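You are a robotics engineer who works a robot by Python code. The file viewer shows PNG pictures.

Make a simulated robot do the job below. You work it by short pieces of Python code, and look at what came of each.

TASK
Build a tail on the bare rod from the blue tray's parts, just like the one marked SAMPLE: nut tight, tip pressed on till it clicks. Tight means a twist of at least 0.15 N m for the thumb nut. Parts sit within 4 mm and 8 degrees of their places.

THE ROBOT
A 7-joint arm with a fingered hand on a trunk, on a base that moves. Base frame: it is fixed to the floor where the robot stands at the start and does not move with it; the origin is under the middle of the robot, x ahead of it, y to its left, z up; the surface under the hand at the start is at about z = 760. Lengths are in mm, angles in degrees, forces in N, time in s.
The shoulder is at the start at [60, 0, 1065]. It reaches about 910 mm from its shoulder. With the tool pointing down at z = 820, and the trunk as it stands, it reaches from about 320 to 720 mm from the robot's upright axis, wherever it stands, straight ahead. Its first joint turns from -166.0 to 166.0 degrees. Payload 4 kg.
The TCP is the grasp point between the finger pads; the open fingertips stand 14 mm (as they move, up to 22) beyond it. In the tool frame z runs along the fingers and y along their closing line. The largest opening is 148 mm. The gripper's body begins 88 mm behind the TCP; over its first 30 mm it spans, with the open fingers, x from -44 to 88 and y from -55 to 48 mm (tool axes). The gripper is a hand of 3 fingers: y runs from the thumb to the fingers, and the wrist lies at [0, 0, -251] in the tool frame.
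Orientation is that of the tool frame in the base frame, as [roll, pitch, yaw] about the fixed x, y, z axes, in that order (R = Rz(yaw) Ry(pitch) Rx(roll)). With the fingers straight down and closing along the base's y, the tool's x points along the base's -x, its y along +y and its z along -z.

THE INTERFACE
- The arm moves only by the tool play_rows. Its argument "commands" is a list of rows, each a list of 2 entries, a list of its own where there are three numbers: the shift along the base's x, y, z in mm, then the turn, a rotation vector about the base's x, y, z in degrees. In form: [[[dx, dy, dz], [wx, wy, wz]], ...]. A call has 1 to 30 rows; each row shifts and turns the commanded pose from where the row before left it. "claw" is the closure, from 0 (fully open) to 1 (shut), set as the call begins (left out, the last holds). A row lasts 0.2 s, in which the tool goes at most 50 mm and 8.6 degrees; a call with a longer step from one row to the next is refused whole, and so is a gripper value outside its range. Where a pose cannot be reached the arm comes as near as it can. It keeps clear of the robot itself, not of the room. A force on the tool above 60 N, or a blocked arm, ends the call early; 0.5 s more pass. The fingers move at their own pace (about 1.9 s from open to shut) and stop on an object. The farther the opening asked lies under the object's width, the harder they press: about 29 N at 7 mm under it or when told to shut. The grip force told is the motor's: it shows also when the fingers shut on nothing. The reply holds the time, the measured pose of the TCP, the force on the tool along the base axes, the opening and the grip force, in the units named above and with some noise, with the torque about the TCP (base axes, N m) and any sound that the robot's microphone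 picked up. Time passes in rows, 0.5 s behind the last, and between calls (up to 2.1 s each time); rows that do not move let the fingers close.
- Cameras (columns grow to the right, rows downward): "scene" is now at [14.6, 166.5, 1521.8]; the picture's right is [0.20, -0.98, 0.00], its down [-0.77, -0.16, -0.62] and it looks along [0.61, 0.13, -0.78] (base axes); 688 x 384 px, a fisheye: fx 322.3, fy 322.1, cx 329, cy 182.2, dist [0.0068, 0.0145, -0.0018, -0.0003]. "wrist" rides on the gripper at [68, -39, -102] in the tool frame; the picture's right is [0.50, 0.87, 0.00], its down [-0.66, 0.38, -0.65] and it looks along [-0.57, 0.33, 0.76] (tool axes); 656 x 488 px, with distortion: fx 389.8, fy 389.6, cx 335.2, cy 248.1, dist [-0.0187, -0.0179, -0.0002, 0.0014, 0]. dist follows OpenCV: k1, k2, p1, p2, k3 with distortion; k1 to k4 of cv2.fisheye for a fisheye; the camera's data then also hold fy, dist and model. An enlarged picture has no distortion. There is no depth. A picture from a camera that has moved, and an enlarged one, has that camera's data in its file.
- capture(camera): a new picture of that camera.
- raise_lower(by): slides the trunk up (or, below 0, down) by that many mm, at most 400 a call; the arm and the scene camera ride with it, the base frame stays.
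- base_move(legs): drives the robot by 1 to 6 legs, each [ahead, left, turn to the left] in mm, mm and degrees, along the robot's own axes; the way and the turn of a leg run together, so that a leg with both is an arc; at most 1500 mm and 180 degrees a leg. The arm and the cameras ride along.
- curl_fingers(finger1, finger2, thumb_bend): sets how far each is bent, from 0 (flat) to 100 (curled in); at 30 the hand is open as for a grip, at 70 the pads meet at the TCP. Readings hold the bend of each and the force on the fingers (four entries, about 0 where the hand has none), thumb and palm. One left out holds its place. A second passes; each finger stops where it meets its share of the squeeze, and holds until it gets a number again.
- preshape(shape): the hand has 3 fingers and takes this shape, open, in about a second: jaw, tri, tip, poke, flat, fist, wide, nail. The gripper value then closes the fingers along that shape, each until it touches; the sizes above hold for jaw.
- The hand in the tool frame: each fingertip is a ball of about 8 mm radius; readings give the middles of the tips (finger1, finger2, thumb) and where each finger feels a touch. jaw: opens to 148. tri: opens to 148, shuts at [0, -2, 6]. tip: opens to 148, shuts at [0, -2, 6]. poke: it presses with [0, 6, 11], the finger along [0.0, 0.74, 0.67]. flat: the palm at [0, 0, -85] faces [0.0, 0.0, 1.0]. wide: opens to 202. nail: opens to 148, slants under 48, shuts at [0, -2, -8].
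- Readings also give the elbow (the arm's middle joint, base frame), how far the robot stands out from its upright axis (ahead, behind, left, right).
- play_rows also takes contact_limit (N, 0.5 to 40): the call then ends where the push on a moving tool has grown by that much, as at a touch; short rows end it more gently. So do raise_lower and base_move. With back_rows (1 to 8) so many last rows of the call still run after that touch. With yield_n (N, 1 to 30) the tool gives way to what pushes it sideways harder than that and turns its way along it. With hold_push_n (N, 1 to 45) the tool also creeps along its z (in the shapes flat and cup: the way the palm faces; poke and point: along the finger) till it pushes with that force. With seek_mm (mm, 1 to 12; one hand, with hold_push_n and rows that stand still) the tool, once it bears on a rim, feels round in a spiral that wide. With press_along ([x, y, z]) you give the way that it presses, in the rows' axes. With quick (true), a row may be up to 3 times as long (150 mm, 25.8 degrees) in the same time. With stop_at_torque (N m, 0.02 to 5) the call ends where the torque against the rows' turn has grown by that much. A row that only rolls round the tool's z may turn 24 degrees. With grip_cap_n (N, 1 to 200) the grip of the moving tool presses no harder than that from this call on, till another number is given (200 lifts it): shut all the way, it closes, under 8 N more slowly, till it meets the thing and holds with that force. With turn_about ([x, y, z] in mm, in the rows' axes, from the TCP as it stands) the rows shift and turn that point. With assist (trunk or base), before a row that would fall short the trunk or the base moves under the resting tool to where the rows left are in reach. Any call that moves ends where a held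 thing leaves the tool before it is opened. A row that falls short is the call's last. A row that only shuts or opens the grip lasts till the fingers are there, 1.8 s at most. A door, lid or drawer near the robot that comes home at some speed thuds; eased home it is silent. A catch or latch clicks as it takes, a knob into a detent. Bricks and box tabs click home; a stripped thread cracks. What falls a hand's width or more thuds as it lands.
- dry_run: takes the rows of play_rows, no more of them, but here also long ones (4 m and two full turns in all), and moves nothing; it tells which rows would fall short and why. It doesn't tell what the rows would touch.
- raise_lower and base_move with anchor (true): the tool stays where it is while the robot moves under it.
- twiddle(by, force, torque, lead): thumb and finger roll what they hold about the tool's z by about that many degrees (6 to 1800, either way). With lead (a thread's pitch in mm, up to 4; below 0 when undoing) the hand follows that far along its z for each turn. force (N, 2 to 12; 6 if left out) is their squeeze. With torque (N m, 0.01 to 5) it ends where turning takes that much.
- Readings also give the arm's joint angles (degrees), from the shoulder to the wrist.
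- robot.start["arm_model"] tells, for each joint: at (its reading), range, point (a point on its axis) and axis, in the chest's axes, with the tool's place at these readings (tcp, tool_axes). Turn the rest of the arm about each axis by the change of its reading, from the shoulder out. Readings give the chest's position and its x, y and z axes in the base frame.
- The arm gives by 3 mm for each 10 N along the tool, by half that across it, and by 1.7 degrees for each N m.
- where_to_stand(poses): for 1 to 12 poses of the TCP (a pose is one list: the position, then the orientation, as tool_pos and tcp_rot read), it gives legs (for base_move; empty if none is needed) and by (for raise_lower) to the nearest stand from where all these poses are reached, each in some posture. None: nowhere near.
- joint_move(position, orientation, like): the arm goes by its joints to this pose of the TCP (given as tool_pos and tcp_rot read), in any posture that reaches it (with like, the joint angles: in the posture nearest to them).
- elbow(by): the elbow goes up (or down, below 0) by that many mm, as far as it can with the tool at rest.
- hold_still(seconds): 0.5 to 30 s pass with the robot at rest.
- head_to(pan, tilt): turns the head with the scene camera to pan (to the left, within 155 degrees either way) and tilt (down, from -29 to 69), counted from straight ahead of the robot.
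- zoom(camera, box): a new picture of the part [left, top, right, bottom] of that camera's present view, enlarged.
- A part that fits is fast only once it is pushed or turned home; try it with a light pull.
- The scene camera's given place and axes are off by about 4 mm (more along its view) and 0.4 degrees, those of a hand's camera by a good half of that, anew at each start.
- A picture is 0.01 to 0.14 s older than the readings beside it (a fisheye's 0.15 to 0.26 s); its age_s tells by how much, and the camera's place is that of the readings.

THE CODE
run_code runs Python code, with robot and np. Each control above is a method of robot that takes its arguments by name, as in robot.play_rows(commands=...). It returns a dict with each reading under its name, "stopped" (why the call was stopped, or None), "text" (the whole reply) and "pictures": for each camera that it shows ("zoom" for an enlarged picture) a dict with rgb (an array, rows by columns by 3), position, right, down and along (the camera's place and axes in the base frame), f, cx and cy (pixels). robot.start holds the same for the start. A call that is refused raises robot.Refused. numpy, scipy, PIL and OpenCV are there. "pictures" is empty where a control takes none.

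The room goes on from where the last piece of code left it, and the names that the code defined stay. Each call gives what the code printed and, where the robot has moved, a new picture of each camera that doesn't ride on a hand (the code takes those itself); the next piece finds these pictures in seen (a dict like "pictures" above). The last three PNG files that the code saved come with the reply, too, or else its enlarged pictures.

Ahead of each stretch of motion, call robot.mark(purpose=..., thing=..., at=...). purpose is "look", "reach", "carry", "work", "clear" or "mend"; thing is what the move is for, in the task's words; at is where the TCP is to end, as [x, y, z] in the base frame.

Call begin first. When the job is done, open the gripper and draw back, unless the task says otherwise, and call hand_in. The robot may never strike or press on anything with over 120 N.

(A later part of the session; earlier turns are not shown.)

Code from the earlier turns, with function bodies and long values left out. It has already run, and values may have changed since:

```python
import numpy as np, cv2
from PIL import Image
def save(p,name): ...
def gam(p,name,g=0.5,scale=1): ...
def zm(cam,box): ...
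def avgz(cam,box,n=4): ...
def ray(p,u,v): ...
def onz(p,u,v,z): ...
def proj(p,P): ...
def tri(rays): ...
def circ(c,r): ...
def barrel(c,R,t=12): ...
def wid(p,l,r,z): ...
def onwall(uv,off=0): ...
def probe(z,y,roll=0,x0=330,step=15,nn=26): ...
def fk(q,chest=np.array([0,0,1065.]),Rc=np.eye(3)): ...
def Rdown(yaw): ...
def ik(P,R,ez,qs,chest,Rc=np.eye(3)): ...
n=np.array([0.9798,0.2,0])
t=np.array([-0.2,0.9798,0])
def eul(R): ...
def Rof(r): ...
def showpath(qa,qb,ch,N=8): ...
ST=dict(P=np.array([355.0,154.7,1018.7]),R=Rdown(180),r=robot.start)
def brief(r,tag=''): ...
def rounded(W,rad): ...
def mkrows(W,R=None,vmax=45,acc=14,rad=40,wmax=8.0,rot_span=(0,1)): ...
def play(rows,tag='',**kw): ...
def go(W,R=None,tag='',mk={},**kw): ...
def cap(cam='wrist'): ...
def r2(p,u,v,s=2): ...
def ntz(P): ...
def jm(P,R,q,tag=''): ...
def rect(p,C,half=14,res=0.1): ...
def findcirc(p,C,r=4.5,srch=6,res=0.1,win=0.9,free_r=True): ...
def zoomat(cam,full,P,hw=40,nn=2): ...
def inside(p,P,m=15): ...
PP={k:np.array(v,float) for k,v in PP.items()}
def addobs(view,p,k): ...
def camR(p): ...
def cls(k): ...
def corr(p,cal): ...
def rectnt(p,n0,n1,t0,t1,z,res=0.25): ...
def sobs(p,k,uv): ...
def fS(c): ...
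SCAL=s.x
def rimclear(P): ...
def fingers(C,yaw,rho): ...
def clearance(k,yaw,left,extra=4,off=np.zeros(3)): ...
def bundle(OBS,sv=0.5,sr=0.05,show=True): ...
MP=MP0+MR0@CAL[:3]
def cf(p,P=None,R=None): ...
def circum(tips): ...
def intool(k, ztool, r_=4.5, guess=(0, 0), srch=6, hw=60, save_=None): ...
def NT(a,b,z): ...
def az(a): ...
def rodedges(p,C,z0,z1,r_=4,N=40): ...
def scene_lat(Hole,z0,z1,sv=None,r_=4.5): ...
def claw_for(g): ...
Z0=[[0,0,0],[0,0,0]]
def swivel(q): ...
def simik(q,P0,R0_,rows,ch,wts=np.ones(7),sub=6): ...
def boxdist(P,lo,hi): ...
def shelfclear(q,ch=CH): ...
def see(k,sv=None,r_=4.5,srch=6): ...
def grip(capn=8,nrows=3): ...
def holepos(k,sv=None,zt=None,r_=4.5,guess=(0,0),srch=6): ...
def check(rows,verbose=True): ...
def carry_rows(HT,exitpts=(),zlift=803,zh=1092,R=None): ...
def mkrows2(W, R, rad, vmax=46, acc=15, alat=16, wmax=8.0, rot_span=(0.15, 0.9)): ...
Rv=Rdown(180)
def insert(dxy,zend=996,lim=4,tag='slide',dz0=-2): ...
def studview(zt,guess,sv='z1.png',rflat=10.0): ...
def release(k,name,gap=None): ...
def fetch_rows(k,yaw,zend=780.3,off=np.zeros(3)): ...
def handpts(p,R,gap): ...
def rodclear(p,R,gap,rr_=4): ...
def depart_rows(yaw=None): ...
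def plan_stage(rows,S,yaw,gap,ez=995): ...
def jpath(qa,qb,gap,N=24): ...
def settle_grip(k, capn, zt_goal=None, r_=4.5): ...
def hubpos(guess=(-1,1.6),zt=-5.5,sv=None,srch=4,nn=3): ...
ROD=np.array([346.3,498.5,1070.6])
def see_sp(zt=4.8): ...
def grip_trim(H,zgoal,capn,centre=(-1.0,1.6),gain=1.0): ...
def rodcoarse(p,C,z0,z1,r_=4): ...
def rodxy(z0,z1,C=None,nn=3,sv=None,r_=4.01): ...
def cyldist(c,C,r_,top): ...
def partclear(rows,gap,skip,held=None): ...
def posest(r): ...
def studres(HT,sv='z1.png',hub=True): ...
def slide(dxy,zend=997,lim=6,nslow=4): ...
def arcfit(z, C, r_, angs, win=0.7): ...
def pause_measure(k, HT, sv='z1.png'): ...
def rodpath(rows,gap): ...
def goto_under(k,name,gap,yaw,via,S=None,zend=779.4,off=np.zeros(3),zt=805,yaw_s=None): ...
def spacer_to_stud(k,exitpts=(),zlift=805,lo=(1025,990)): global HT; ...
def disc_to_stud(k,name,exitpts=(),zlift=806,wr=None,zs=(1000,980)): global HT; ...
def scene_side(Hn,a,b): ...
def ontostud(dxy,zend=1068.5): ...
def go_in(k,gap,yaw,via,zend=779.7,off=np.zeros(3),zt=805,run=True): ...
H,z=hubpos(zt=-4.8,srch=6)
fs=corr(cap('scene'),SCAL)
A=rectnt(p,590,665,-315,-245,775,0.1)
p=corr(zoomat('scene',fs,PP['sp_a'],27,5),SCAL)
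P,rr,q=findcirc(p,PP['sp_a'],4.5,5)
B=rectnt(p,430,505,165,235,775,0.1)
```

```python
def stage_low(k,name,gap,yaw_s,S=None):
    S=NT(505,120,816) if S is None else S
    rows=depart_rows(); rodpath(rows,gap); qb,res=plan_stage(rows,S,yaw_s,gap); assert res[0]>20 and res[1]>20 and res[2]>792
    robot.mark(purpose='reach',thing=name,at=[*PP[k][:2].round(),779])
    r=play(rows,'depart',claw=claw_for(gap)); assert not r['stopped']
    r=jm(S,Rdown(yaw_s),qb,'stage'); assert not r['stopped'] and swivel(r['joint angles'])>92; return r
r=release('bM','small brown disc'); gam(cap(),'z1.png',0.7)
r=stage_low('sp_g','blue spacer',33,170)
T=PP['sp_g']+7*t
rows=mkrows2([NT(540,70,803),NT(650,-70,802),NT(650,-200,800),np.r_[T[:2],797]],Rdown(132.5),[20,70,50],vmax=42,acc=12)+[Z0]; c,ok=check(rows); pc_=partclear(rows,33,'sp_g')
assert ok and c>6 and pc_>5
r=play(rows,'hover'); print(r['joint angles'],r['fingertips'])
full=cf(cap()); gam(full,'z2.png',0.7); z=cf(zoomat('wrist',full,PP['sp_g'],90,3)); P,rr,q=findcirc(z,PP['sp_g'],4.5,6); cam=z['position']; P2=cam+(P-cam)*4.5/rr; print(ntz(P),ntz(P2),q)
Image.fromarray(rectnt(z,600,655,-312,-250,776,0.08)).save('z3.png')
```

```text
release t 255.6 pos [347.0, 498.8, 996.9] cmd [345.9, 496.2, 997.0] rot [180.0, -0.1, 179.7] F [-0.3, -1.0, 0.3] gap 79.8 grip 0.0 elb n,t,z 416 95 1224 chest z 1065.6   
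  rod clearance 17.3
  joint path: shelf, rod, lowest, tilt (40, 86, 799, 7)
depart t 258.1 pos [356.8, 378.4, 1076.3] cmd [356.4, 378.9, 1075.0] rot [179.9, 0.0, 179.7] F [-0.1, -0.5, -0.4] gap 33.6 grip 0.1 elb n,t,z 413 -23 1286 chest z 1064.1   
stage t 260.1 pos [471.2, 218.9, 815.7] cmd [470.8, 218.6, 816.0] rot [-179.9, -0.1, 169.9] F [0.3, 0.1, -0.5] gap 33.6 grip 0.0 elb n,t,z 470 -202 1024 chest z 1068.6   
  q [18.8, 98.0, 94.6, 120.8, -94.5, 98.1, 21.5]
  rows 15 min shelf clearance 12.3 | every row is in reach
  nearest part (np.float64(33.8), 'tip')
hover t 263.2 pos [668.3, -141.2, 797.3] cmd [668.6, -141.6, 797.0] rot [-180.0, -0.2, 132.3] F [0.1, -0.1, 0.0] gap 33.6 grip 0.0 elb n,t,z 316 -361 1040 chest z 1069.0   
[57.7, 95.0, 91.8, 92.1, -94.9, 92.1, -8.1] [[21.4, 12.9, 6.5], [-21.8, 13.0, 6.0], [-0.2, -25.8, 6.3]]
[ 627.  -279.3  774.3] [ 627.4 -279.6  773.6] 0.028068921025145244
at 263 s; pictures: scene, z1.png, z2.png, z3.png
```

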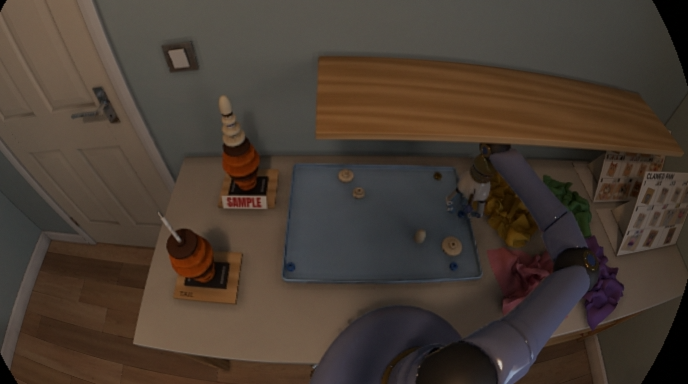

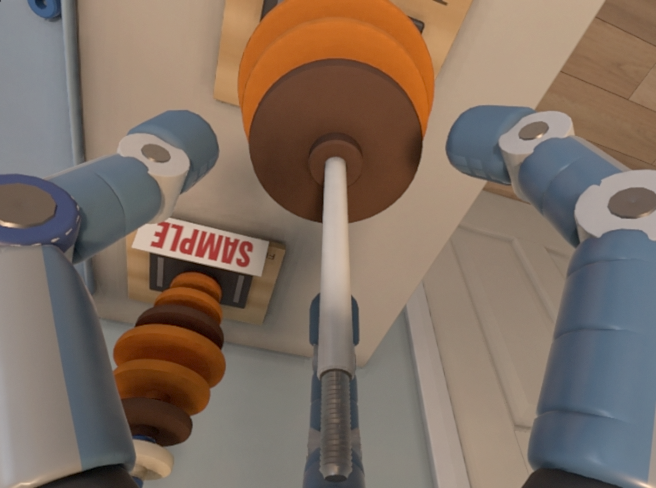

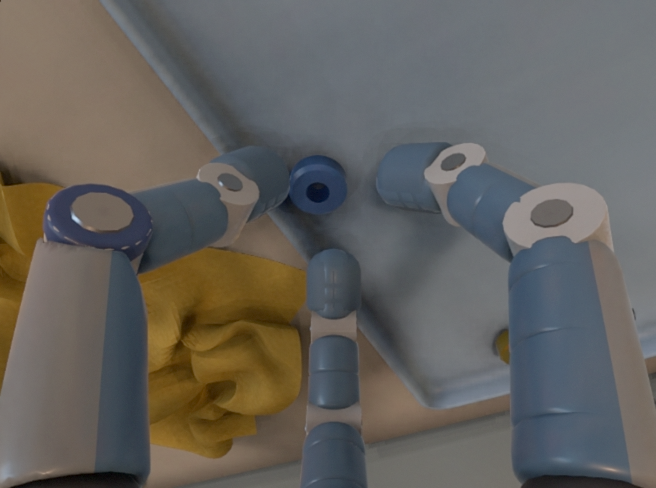

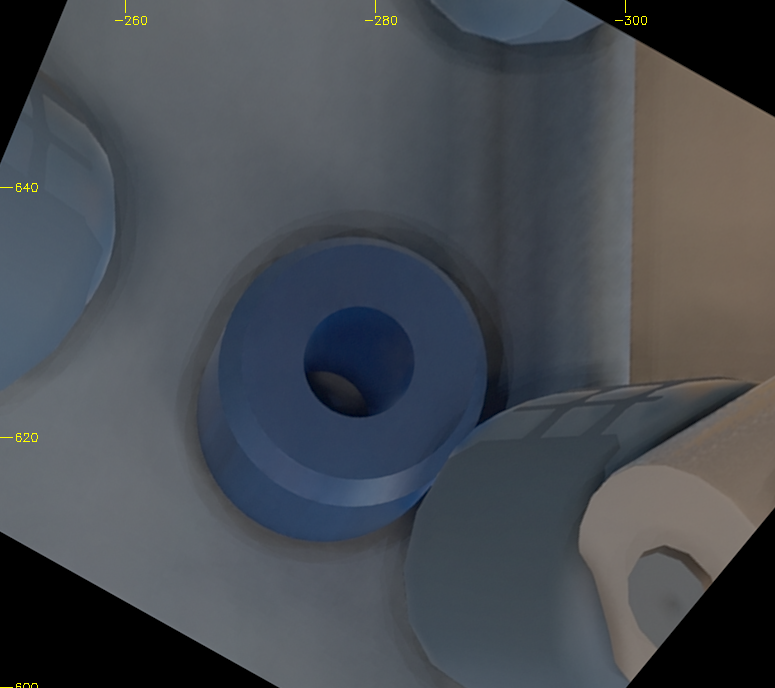

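```python
d=-0.9*n
rows=[[[d[0],d[1],-4],[0,0,0]]]+[[[0,0,-3.5],[0,0,0]]]*3+[[[0,0,-1.8],[0,0,0]]]*2
r=play(rows,'down',contact_limit=2.5); print(r['finger forces'],r.get('touch'))
full=cf(cap(),np.zeros(3),Rv); gam(full,'z1.png',0.7)
def see_sp(zt=4.8,guess=(-1,1.5)):
    full=cf(cap(),np.zeros(3),Rv); C=Rv@np.array([guess[0],guess[1],zt]); z=cf(zoomat('wrist',full,C,60,3),np.zeros(3),Rv)
    P,r1,q1=findcirc(z,C,4.5,7); H=MP+(Rv.T@P-MP)*4.5/r1; print('  spacer in tool',H.round(2),round(q1,3)); return H,q1
H,q=see_sp(guess=(-6,-3))
```

```text
down t 264.9 pos [667.7, -141.0, 779.5] cmd [667.8, -141.8, 778.9] rot [-179.9, -0.1, 132.4] F [-0.5, 0.4, 2.1] gap 33.6 grip 0.0 elb n,t,z 316 -366 1031 chest z 1069.0   
[1.2, 0.1, 0.0, 0.0, 0.1, 0.1] [[19.8, 12.6, 15.3], None, None]
  spacer in tool [-6.98 -2.94  5.12] 0.027
at 265 s; pictures: scene, z1.png
```

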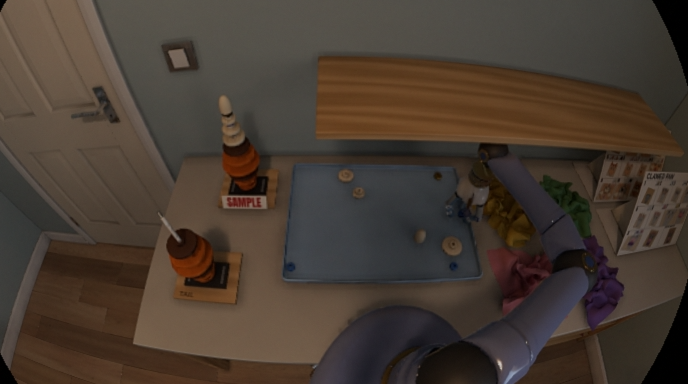

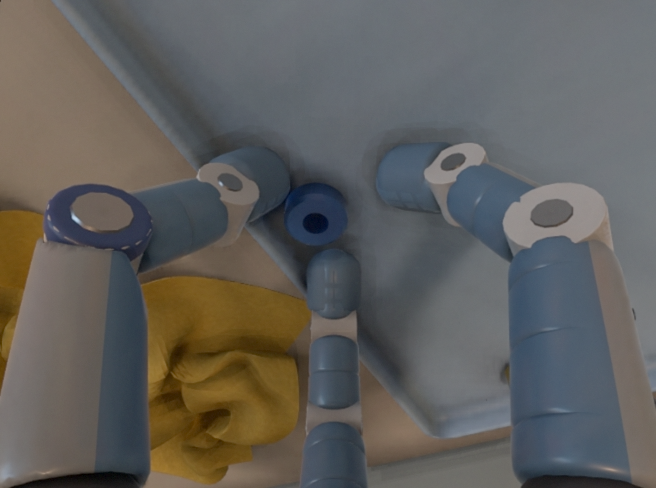

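```python
d=-2.0*t
r=play([[(d/2).tolist(),[0,0,0]]]*2+[Z0]*3,'grip',claw=1.0,grip_cap_n=7.5); print('  ff',r['finger forces'],'meanF',r.get('mean force'),'touch',r.get('touch'),r['fingertips'])
HT,q=see_sp(4.5,guess=(-5,-1.5)); gam(cap(),'z1.png',0.7)
```

```text
grip t 266.3 pos [666.5, -144.8, 779.5] cmd [668.2, -143.8, 778.9] rot [-180.0, -0.1, 132.4] F [-0.5, 0.2, 2.5] gap 18.9 grip 7.7 elb n,t,z 313 -363 1034 chest z 1069.0   
  ff [0.5, 2.6, 0.0, 0.0, 0.5, 0.0] meanF [-0.01, 0.53, 3.4] touch [[4.9, 4.5, 9.2], [-19.0, 7.8, 11.6], [-3.7, -11.9, 5.9]] [[8.7, 5.6, 6.9], [-18.3, 10.8, 6.3], [-0.1, -18.3, 6.5]]
  spacer in tool [-8.28 -2.07  5.03] 0.026
at 266 s; pictures: scene, z1.png
```

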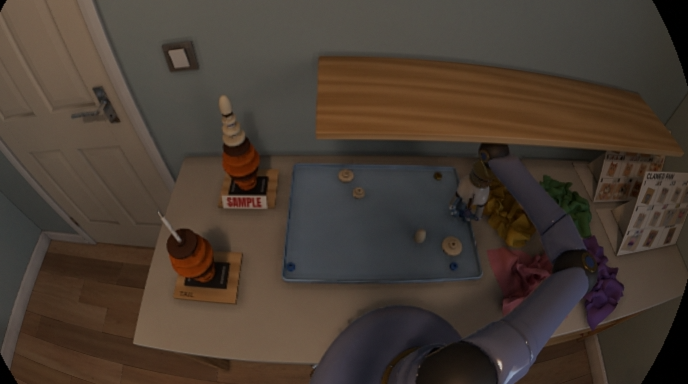

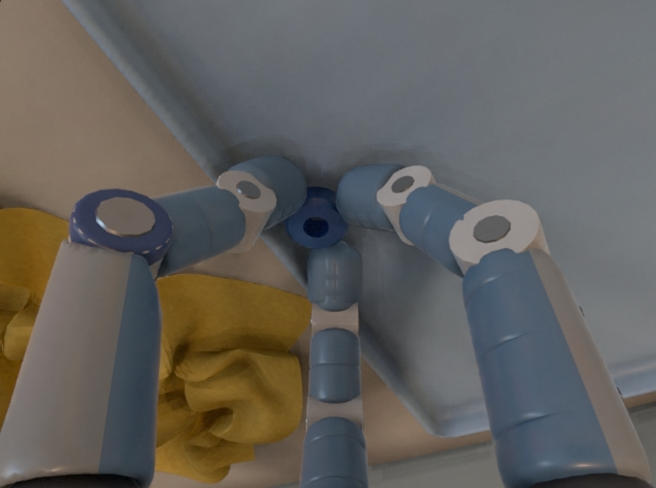

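```python
r=play([[[0,0,0.6],[0,0,0]]]+[Z0]*2,'grip'); print('  ff',r['finger forces'],'meanF',r.get('mean force'),'touch',r.get('touch'),r['fingertips'])
HT,q=see_sp(4.5,guess=(-7,-2)); 
full=cf(cap(),np.zeros(3),Rv); z=cf(zoomat('wrist',full,Rv@HT,90,3),np.zeros(3),Rv); gam(z,'z1.png',0.55,1.5)
```

```text
grip t 267.0 pos [666.6, -145.2, 779.5] cmd [668.2, -143.8, 779.5] rot [-179.9, -0.1, 132.4] F [0.6, -0.4, -0.1] gap 19.4 grip 5.6 elb n,t,z 313 -363 1034 chest z 1069.0   
  ff [2.7, 4.2, 0.0, 0.0, 4.3, 0.0] meanF [-0.18, -0.28, -0.22] touch [[2.1, 1.3, 5.6], [-13.1, 5.0, 4.8], [-2.9, -12.1, 5.3]] [[8.3, 3.8, 3.8], [-15.5, 10.9, 5.0], [-0.6, -16.8, 4.8]]
  spacer in tool [-9.47 -1.46  5.74] 0.088
at 267 s; pictures: scene, z1.png
```

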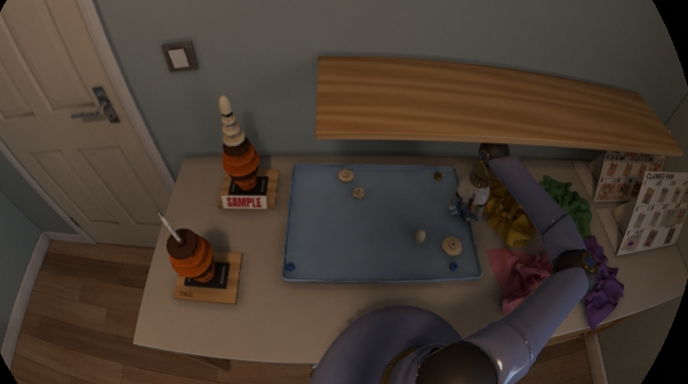

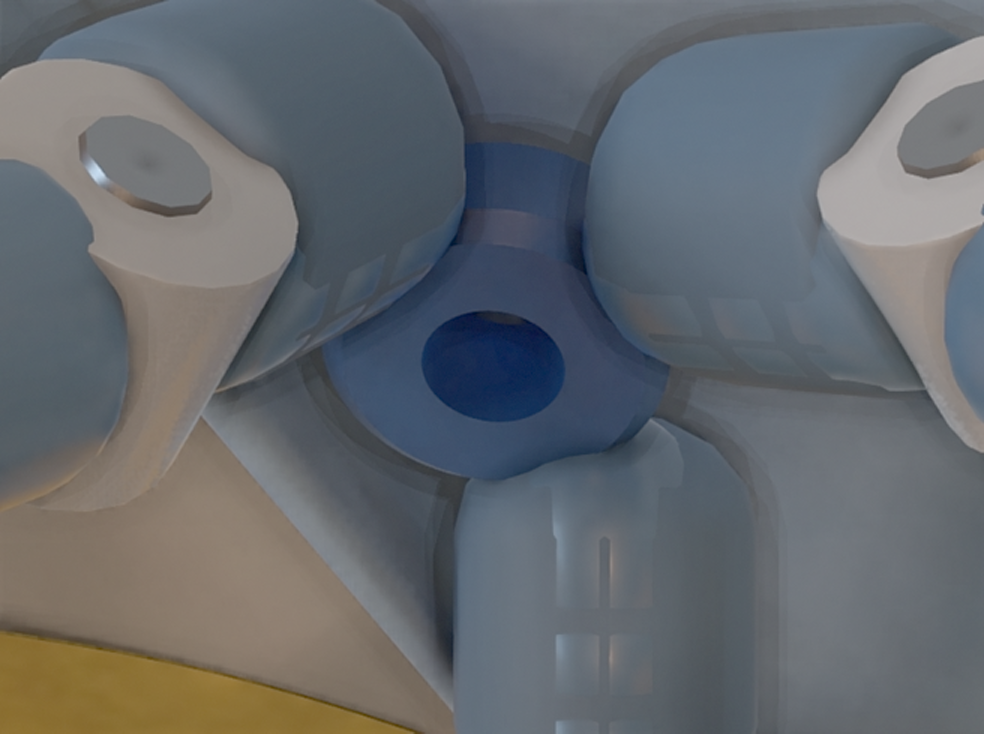

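```python
robot.mark(purpose='work',thing='blue spacer',at=(ST['P']+14*t).round().tolist())
r=go([ST['P']+14*t+[0,0,0.3]],tag='draw',mk=dict(vmax=6,acc=3)); print(r['finger forces'])
HT,q=see_sp(5,guess=(-8,-2))
d=ST['R']@np.r_[HT[:2]-np.array([-0.8,1.4]),0]; print(d,ntz(ST['P']+ST['R']@HT))
assert (ST['P']+ST['R']@HT)@t>-272
robot.mark(purpose='reach',thing='blue spacer',at=(ST['P']+d).round().tolist())
r=play([Z0,Z0,(([d[0]/2,d[1]/2,0]),[0,0,0]),(([d[0]/2,d[1]/2,0]),[0,0,0])],'centre',claw=claw_for(33)); print(r['finger forces'],r.get('touch'))
H,q=see_sp(); gam(cap(),'z1.png',0.7)
```

```text
draw t 268.2 pos [664.9, -129.6, 779.6] cmd [665.4, -130.1, 779.8] rot [-179.9, -0.1, 132.4] F [-0.4, 0.2, 0.4] gap 19.5 grip 4.5 elb n,t,z 320 -363 1027 chest z 1063.0   
[2.5, 4.2, 0.0, 0.0, 4.2, 0.0]
  spacer in tool [-9.39 -1.63  5.47] 0.087
[ 3.56936677 -8.37434398 -0.        ] [ 629.3 -269.4  774.3]
centre t 270.3 pos [668.4, -138.5, 780.2] cmd [668.9, -138.4, 779.8] rot [-179.9, -0.1, 132.4] F [-0.3, 0.0, -0.3] gap 34.8 grip 0.0 elb n,t,z 316 -364 1030 chest z 1063.0   
[0.0, 0.0, 0.1, 0.0, 0.1, 0.0] None
  spacer in tool [-0.13  0.89  5.52] 0.029
at 270 s; pictures: scene, z1.png
```

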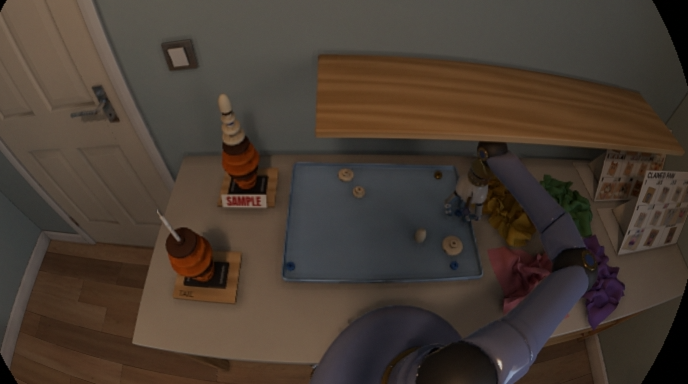

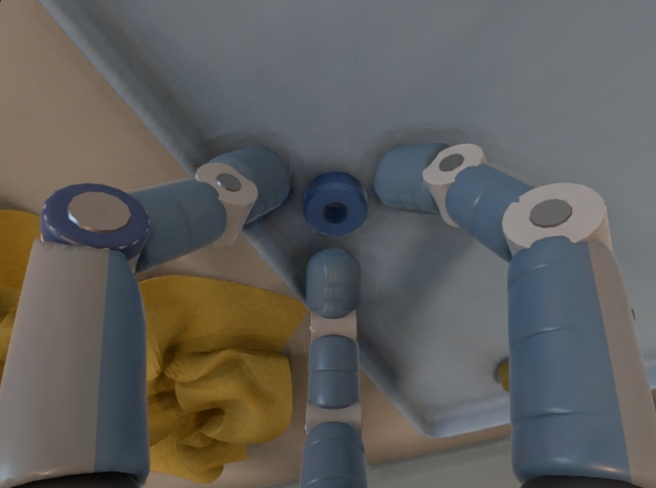

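```python
r=grip_trim(H,4.7,8,gain=0.4)
a,b,d=spacer_to_stud('sp_g',[(650,-195),(645,-65),(508,85)],zlift=800)
```

```text
grip t 272.2 pos [668.0, -138.2, 778.9] cmd [668.5, -138.4, 779.0] rot [-179.9, -0.1, 132.4] F [1.2, -0.2, 1.5] gap 18.7 grip 7.3 elb n,t,z 315 -364 1032 chest z 1063.0   
  ff [8.0, 6.3, 0.1, 0.1, 6.7, 0.0] meanF [-0.35, 0.6, 1.7] touch [[10.1, 6.0, 7.4], [-7.7, 5.7, 5.2], [0.8, -10.7, 5.7]]
  spacer in tool [-0.46  0.66  3.72] 0.035
  rows 27 min shelf clearance 16.4 | every row is in reach
  nearest part (np.float64(32.5), 'tip')
carry t 277.8 pos [346.5, 498.1, 1090.1] cmd [345.8, 497.8, 1092.0] rot [179.9, 0.1, 179.9] F [-0.2, -0.3, 0.3] gap 18.7 grip 7.9 elb n,t,z 382 111 1251 chest z 1066.2   
[7.7, 6.2, 0.0, 0.0, 5.6, 0.1]
  spacer in tool [-0.56  1.21  3.9 ] 0.028
  rod [ 346.35  497.75 1070.6 ] 41 0.022 less bias [-0.74 -1.7 ]
stud t 279.6 pos [346.4, 496.5, 1067.4] cmd [345.1, 496.1, 1068.5] rot [179.9, 0.1, 179.9] F [-0.5, 0.4, -1.0] gap 18.6 grip 7.5 elb n,t,z 391 103 1249 chest z 1066.2   
  hole now [-0.9   1.47  4.14] was [-0.56  1.21  3.9 ] 0.01
  stud-hole by size [ 0.3  -0.55  8.49] z 1072.85 q 0.019 | two views [-0.38 -0.94  9.47] z 1073.84 e 0.09 q 0.142 0.049
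  rod [ 345.92  496.85 1070.6 ] 41 0.015 less bias [-0.7  -1.11]
at 280 s; pictures: scene, z3.png, z1.png, z2.png
```

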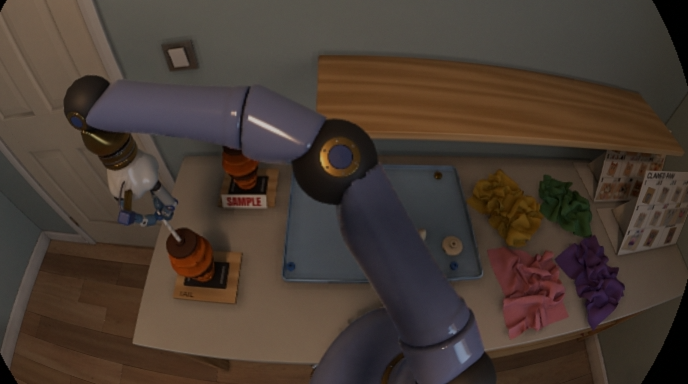

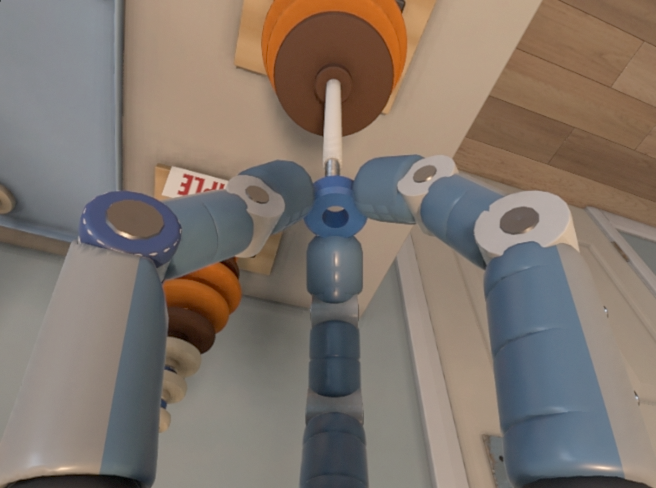

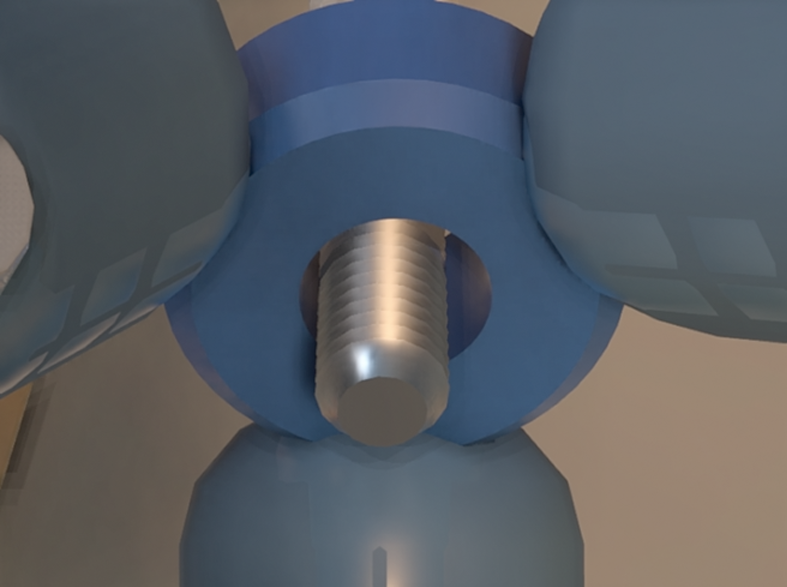

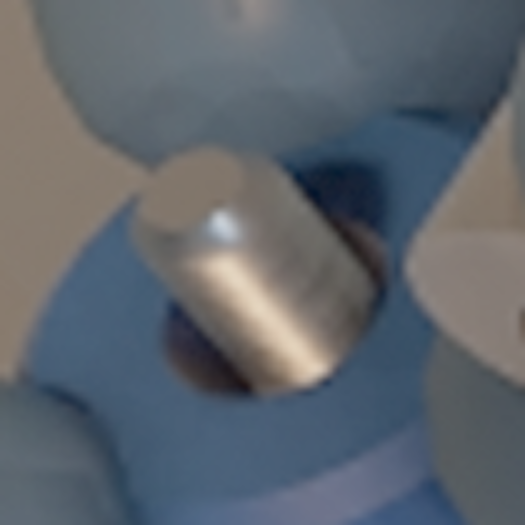

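```python
r=slide([-0.3,-0.88],lim=4); gam(cap(),'z1.png',0.7)
fs=corr(cap('scene'),SCAL); p=corr(avgz('scene',[150,205,230,290],3),SCAL); gam(p,'z2.png',0.6,1.3)
```

```text
slide t 283.8 pos [344.8, 496.9, 997.3] cmd [344.8, 495.3, 997.0] rot [179.9, 0.1, 179.9] F [0.5, 0.7, 0.4] gap 20.9 grip 7.9 elb n,t,z 416 92 1227 chest z 1065.4   
  ff [7.9, 5.8, 0.0, 0.0, 5.3, 0.0]
at 284 s; pictures: scene, z1.png, z2.png
```

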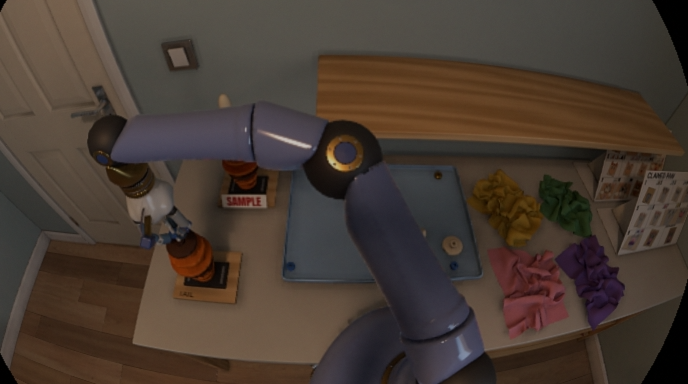

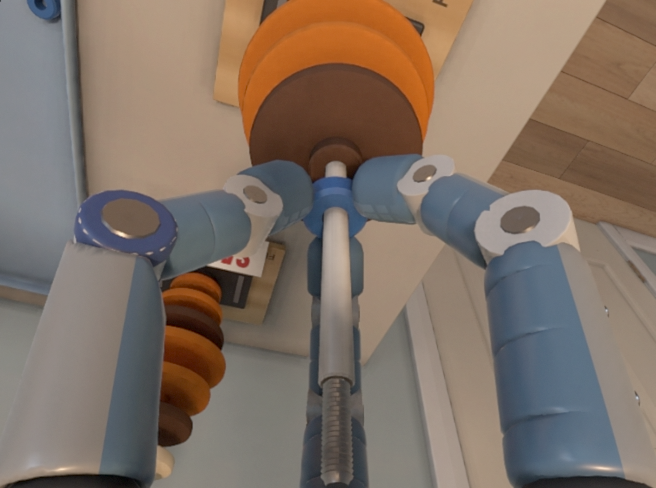

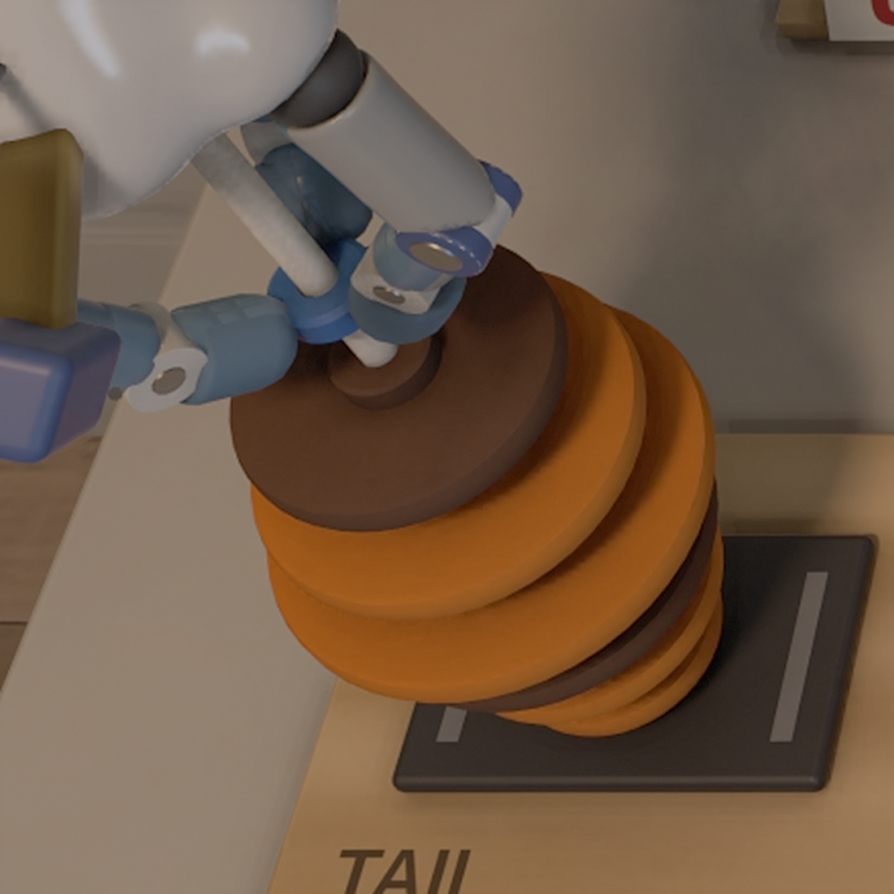

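```python
r=release('sp_g','blue spacer',gap=34); gam(cap(),'z1.png',0.7)
T=PP['cL']; P=ST['P']
W=[[P[0],P[1],1112],NT(450,320,1108),NT(485,-90,925),[T[0],T[1],850],[T[0],T[1],779.8]]
rows=mkrows2(W,Rdown(158),[22,70,90,35],rot_span=(0.25,0.85)); c,ok=check(rows); assert ok and c>6 and partclear(rows,69,'cL')>5 and rodpath(rows,69)>10
robot.mark(purpose='reach',thing='large cream disc',at=[*T[:2].round(),779])
r=play(rows,'fetch',claw=claw_for(69)); print(r['joint angles'],r['finger forces'],r.get('touch'))
H,z=hubpos(zt=-4.8,srch=6); gam(cap(),'z2.png',0.7)
```

```text
release t 285.2 pos [344.8, 496.9, 997.6] cmd [344.8, 495.3, 997.0] rot [179.9, 0.1, 179.9] F [0.1, -0.7, 0.2] gap 34.3 grip 0.1 elb n,t,z 413 95 1229 chest z 1065.4   
  rows 25 min shelf clearance 32.8 | every row is in reach
  nearest part (np.float64(31.2), 'sp_f')
  rod clearance 29.8
fetch t 290.6 pos [556.4, -116.0, 779.2] cmd [557.3, -116.7, 779.8] rot [180.0, -0.1, 157.9] F [0.6, 0.6, 0.5] gap 70.0 grip 0.1 elb n,t,z 255 -386 1117 chest z 1066.3   
[68.8, 79.8, 77.3, 119.4, -87.1, 74.0, -19.1] [0.0, 0.3, 0.0, 0.0, 0.1, 0.0] None
  hub by flat [-0.96  0.25 -5.28] 0.028 by hole [-1.22  0.4  -4.89] 0.002
at 291 s; pictures: scene, z1.png, z2.png
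```

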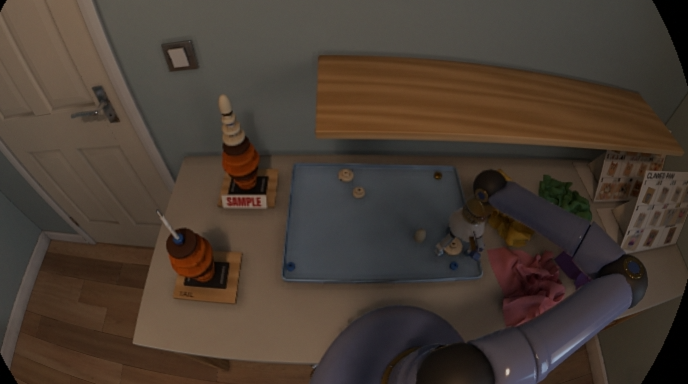

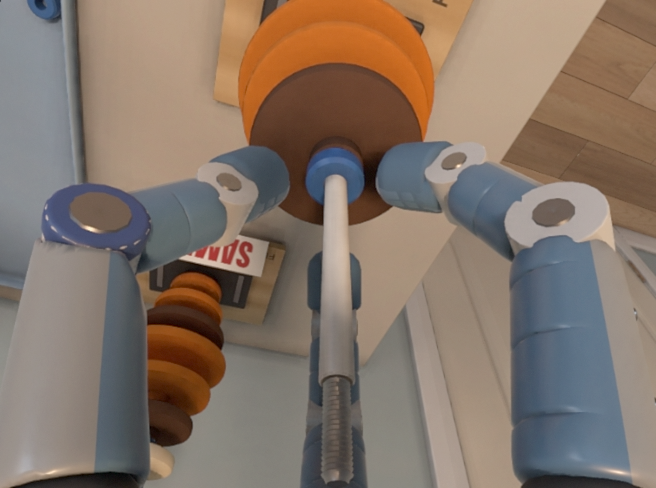

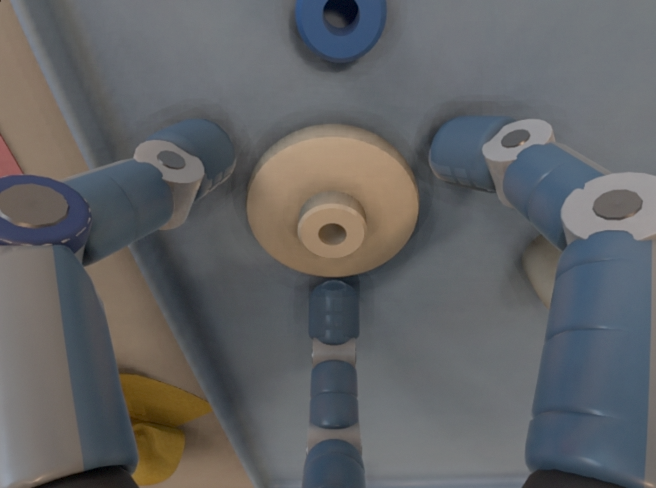

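```python
r=grip_trim(H,-5.5,9,centre=(-0.7,1.4),gain=0.5)
Hn,a,b=disc_to_stud('cL','large cream disc',wr=(1000,980),zs=(1030,1010))
```

```text
grip t 292.4 pos [556.5, -116.0, 779.3] cmd [557.2, -117.3, 779.6] rot [180.0, 0.0, 157.9] F [-0.2, -1.2, 0.5] gap 51.8 grip 8.8 elb n,t,z 255 -386 1117 chest z 1066.3   
  ff [7.5, 7.9, 0.0, 0.1, 7.5, 0.1] meanF [0.18, 0.64, 0.13] touch [[25.9, 13.6, 6.6], [-24.0, 14.5, 6.1], [0.4, -27.9, 6.3]]
  hub by flat [-0.36  0.84 -5.89] 0.003 by hole [-0.58  0.97 -5.55] 0.003
  rows 22 min shelf clearance 32.5 | every row is in reach
  nearest part (np.float64(17.9), 'sp_f')
carry t 297.3 pos [343.4, 498.2, 1091.6] cmd [345.9, 497.7, 1092.0] rot [179.8, -0.1, -179.7] F [-0.1, 0.0, 0.1] gap 52.0 grip 8.7 elb n,t,z 383 111 1253 chest z 1065.0   
[7.1, 7.7, 0.1, 0.1, 7.2, 0.0]
  hub by flat [-0.9   1.13 -5.77] 0.005 by hole [-1.12  1.26 -5.46] 0.003
  by pose [ 0.67 -1.13  0.  ] lateral -1.16 scene lateral -1.12 4.41 0.028
  wrist [ 0.4  -2.15  0.  ] 41 0.015
  use [ 0.47 -1.8   0.  ]
stud t 299.0 pos [347.2, 498.3, 1067.4] cmd [346.4, 495.9, 1068.5] rot [179.8, -0.1, -179.7] F [0.6, -0.7, 0.1] gap 52.0 grip 9.2 elb n,t,z 392 105 1248 chest z 1065.0   
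  hole now [-0.89  1.12 -5.77] was [-0.9   1.13 -5.77] 0.024
  stud-hole by size [-7.52 -4.28  8.01] z 1082.29 q 0.065 | two views [-1.61 -0.88 -0.66] z 1073.62 e 0.03 q 0.02 0.072
at 299 s; pictures: scene, z3.png, z1.png, z2.png
```

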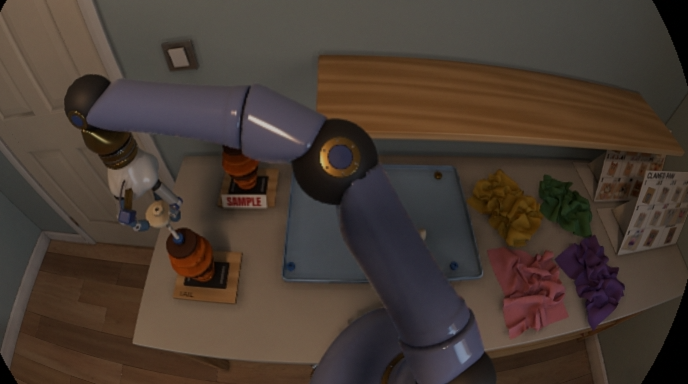

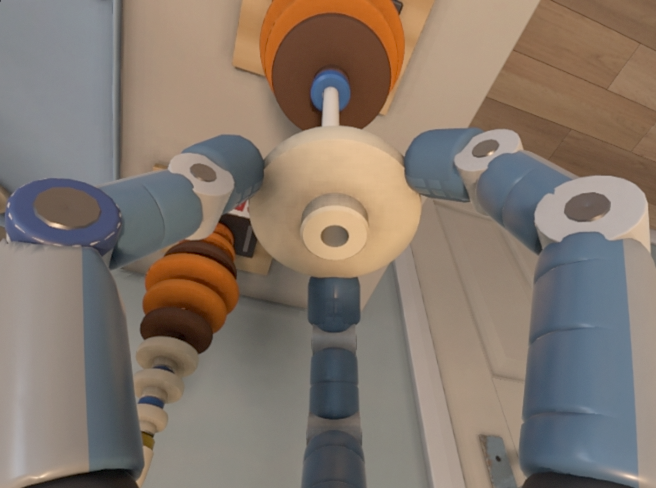

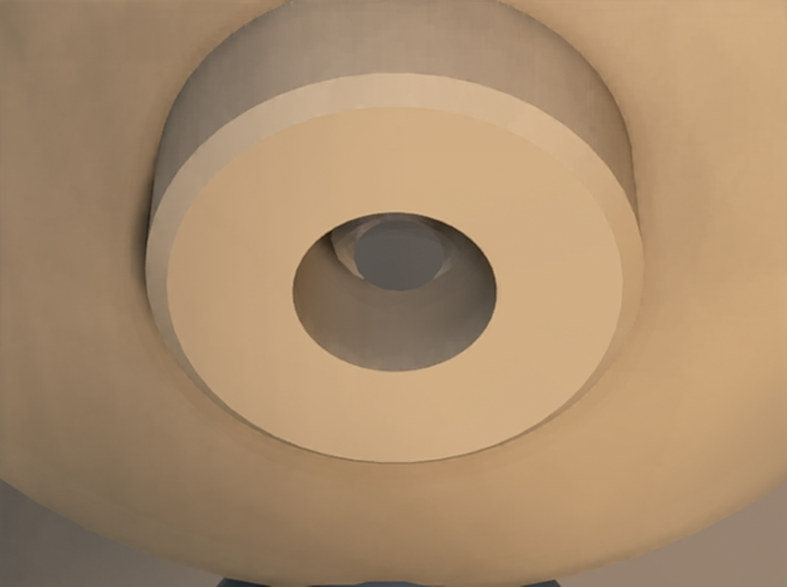

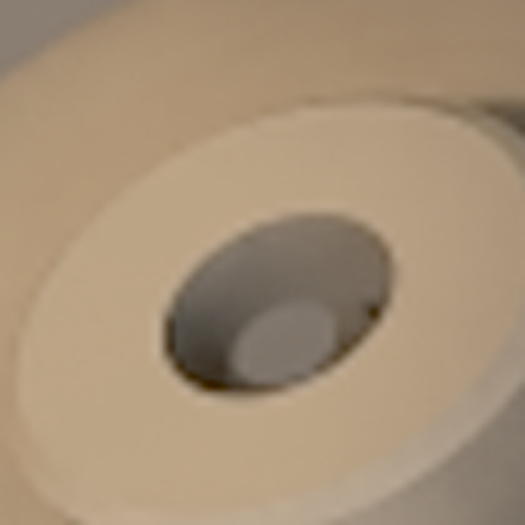

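```python
def cream_measure(Hn):
    full=cf(cap()); z=cf(zoomat('wrist',full,Hn,55,8)); cam=z['position']
    fs=corr(cap('scene'),SCAL); p=corr(zoomat('scene',fs,Hn+[0,-3.5,0],27,10),SCAL)
    Ph,r1s,q1s=findcirc(p,Hn+[0,-3.5,0],4.5,srch=3.5,win=0.5,free_r=False); p=dict(p); p['position']=p['position']+(Hn-Ph)
    return z,p
z,p=cream_measure(Hn)
def cream_fit(z,p,Hn,uvw,uvs):
    G=onz(z,uvw[0]/1.2,uvw[1]/1.2,Hn[2]-1); G,qw=arcfit(z,G,2.0,np.arange(70,291,5),win=0.3)
    u,v=proj(p,Hn)[0]; S_=onz(p,int(u)-55+(uvs[0]+.5)/5-.5,int(v)-60+(uvs[1]+.5)/5-.5,Hn[2]-1); S2,qs=arcfit(p,S_,2.0,np.arange(60,301,8),win=0.35)
    for nm,S3 in (('eye',S_),('fit',S2)):
        d1=G-z['position']; d1/=np.linalg.norm(d1); d2=S3-p['position']; d2/=np.linalg.norm(d2); B,e=tri([(z['position'],d1),(p['position'],d2)]); B=z['position']+d1*((B-z['position'])@d1)
        print(nm,(B-Hn).round(2),round(e[0],2),qw,qs)
    print('wrist ray at dz -1:',(G-Hn).round(2))
cream_fit(z,p,Hn,(398.5,255),(283,342))
C,kk,sd=rodxy(992,978); print('rod less bias',(C-Hn-0.7*az(30))[:2].round(2),kk,sd)
E=posest(ST['r']); print('pose z',E[:,2],'dz by pose',1072.6-(E[:,2].mean()+5.77))
```

```text
eye [-1.31 -0.55 -0.93] 0.07 0.022 0.079
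fit [-1.39 -0.59 -0.82] 0.02 0.022 0.079
wrist ray at dz -1: [-1.26 -0.52 -1.  ]
rod less bias [-1.67 -0.91] 41 0.007
pose z [1068.72555459 1067.4        1069.01962286] dz by pose -1.5517258164625218
at 299 s; pictures: 1186_zoom.png, 1187_zoom.png, 1188_zoom.png
```

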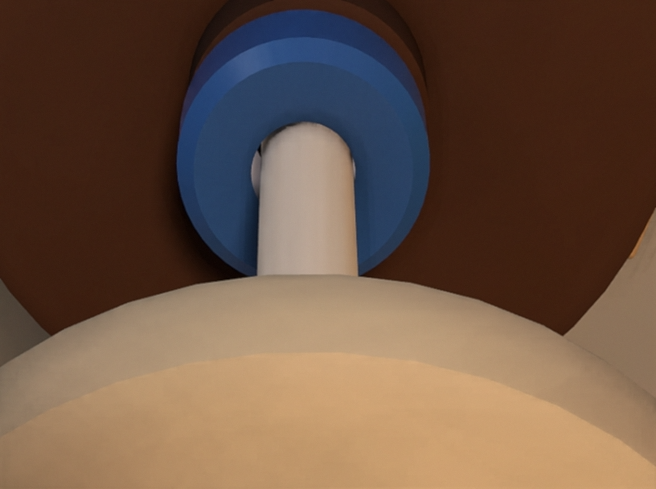

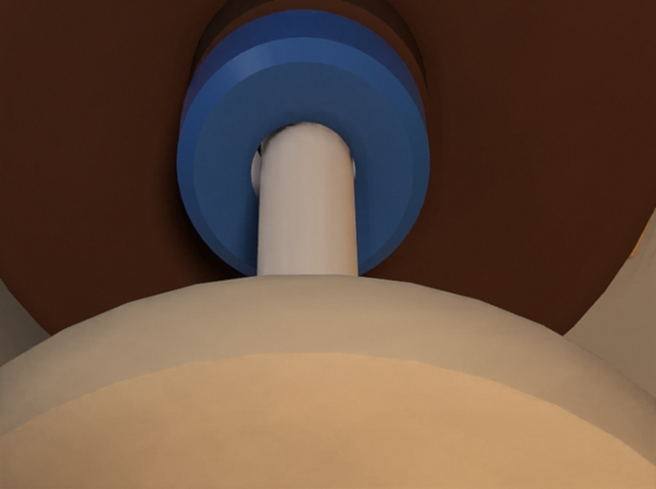

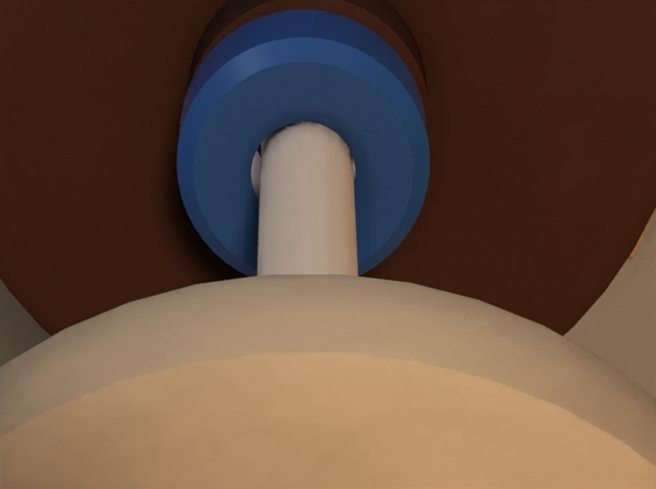

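```python
def stack_top(zguess,r_):
    full=cf(cap()); C=np.r_[ROD[:2],zguess]; z=cf(zoomat('wrist',full,C,55,3)); cam=z['position']
    C2,kk,sd=rodxy(zguess+22,zguess+8); C[:2]=C2[:2]-0.7*az(30)[:2]
    best=min(((arcfit(z,np.r_[C[:2],zz],r_,np.arange(-100,101,5),win=0.5),zz) for zz in np.arange(zguess-6,zguess+6.1,1.5)),key=lambda x:x[0][1]); P=best[0][0]
    v=(P-cam); s_=np.linalg.norm((C-cam)[:2])/np.linalg.norm(v[:2]); print('  stack top z',round(cam[2]+v[2]*s_,1),best[0][1]); return cam[2]+v[2]*s_
stack_top(972,9.7)
r=slide([-1.3,-0.57],lim=4); gam(cap(),'z1.png',0.7)
```

```text
stack top z 975.2 0.083
slide t 303.2 pos [346.2, 496.9, 997.6] cmd [345.1, 495.3, 997.0] rot [179.8, -0.1, -179.7] F [-0.3, 0.4, -0.2] gap 52.2 grip 8.9 elb n,t,z 414 93 1228 chest z 1065.1   
  ff [8.5, 7.5, 0.1, 0.0, 7.9, 0.0]
at 303 s; pictures: scene, z1.png
```

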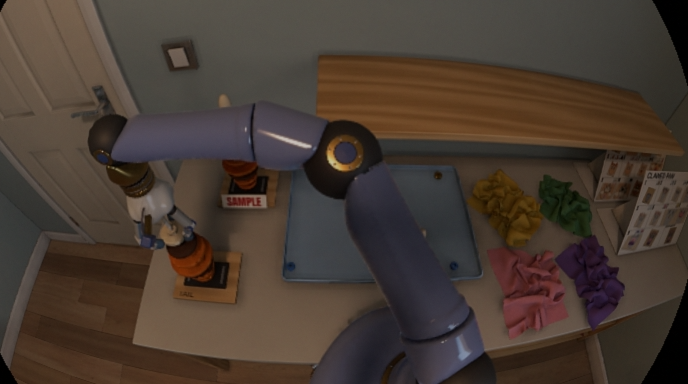

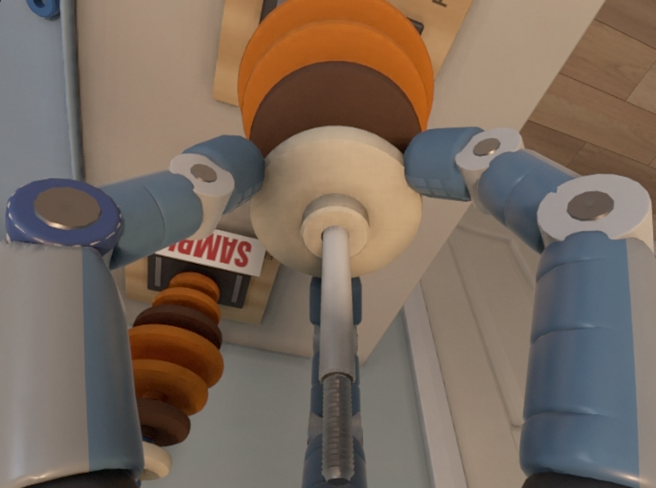

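```python
r=release('cL','large cream disc'); gam(cap(),'z1.png',0.7)
T=PP['sp_f']; P=ST['P']
W=[[P[0],P[1],1112],NT(450,320,1108),NT(465,-90,925),[T[0],T[1],845],[T[0],T[1],779.6]]
rows=mkrows2(W,Rdown(165),[22,70,90,35],rot_span=(0.25,0.85)); c,ok=check(rows); assert ok and c>6 and partclear(rows,32,'sp_f')>5 and rodpath(rows,32)>10
robot.mark(purpose='reach',thing='blue spacer',at=[*T[:2].round(),779])
r=play(rows,'fetch',claw=claw_for(32)); print(r['joint angles'],r['finger forces'],r.get('touch'))
H,q=see_sp(); gam(cap(),'z2.png',0.7)
```

```text
release t 304.4 pos [346.1, 496.8, 997.9] cmd [345.1, 495.3, 997.0] rot [179.8, -0.1, -179.7] F [-0.7, -1.2, 0.2] gap 66.0 grip 0.1 elb n,t,z 413 92 1230 chest z 1065.1   
  rows 24 min shelf clearance 76.8 | every row is in reach
  nearest part (np.float64(59.4), 'tip')
  rod clearance 16.6
fetch t 309.7 pos [499.5, -122.2, 779.4] cmd [499.2, -122.5, 779.6] rot [-179.9, 0.0, 165.3] F [0.0, 0.8, 1.5] gap 32.8 grip 0.1 elb n,t,z 206 -398 1109 chest z 1065.9   
[77.3, 81.4, 78.7, 130.5, -90.8, 75.9, -22.8] [0.2, 1.1, 0.0, 0.0, 0.0, 0.0] [None, [-19.2, 11.7, 15.0], None]
  spacer in tool [ 0.37 -0.03  5.26] 0.029
at 310 s; pictures: scene, z1.png, z2.png
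```

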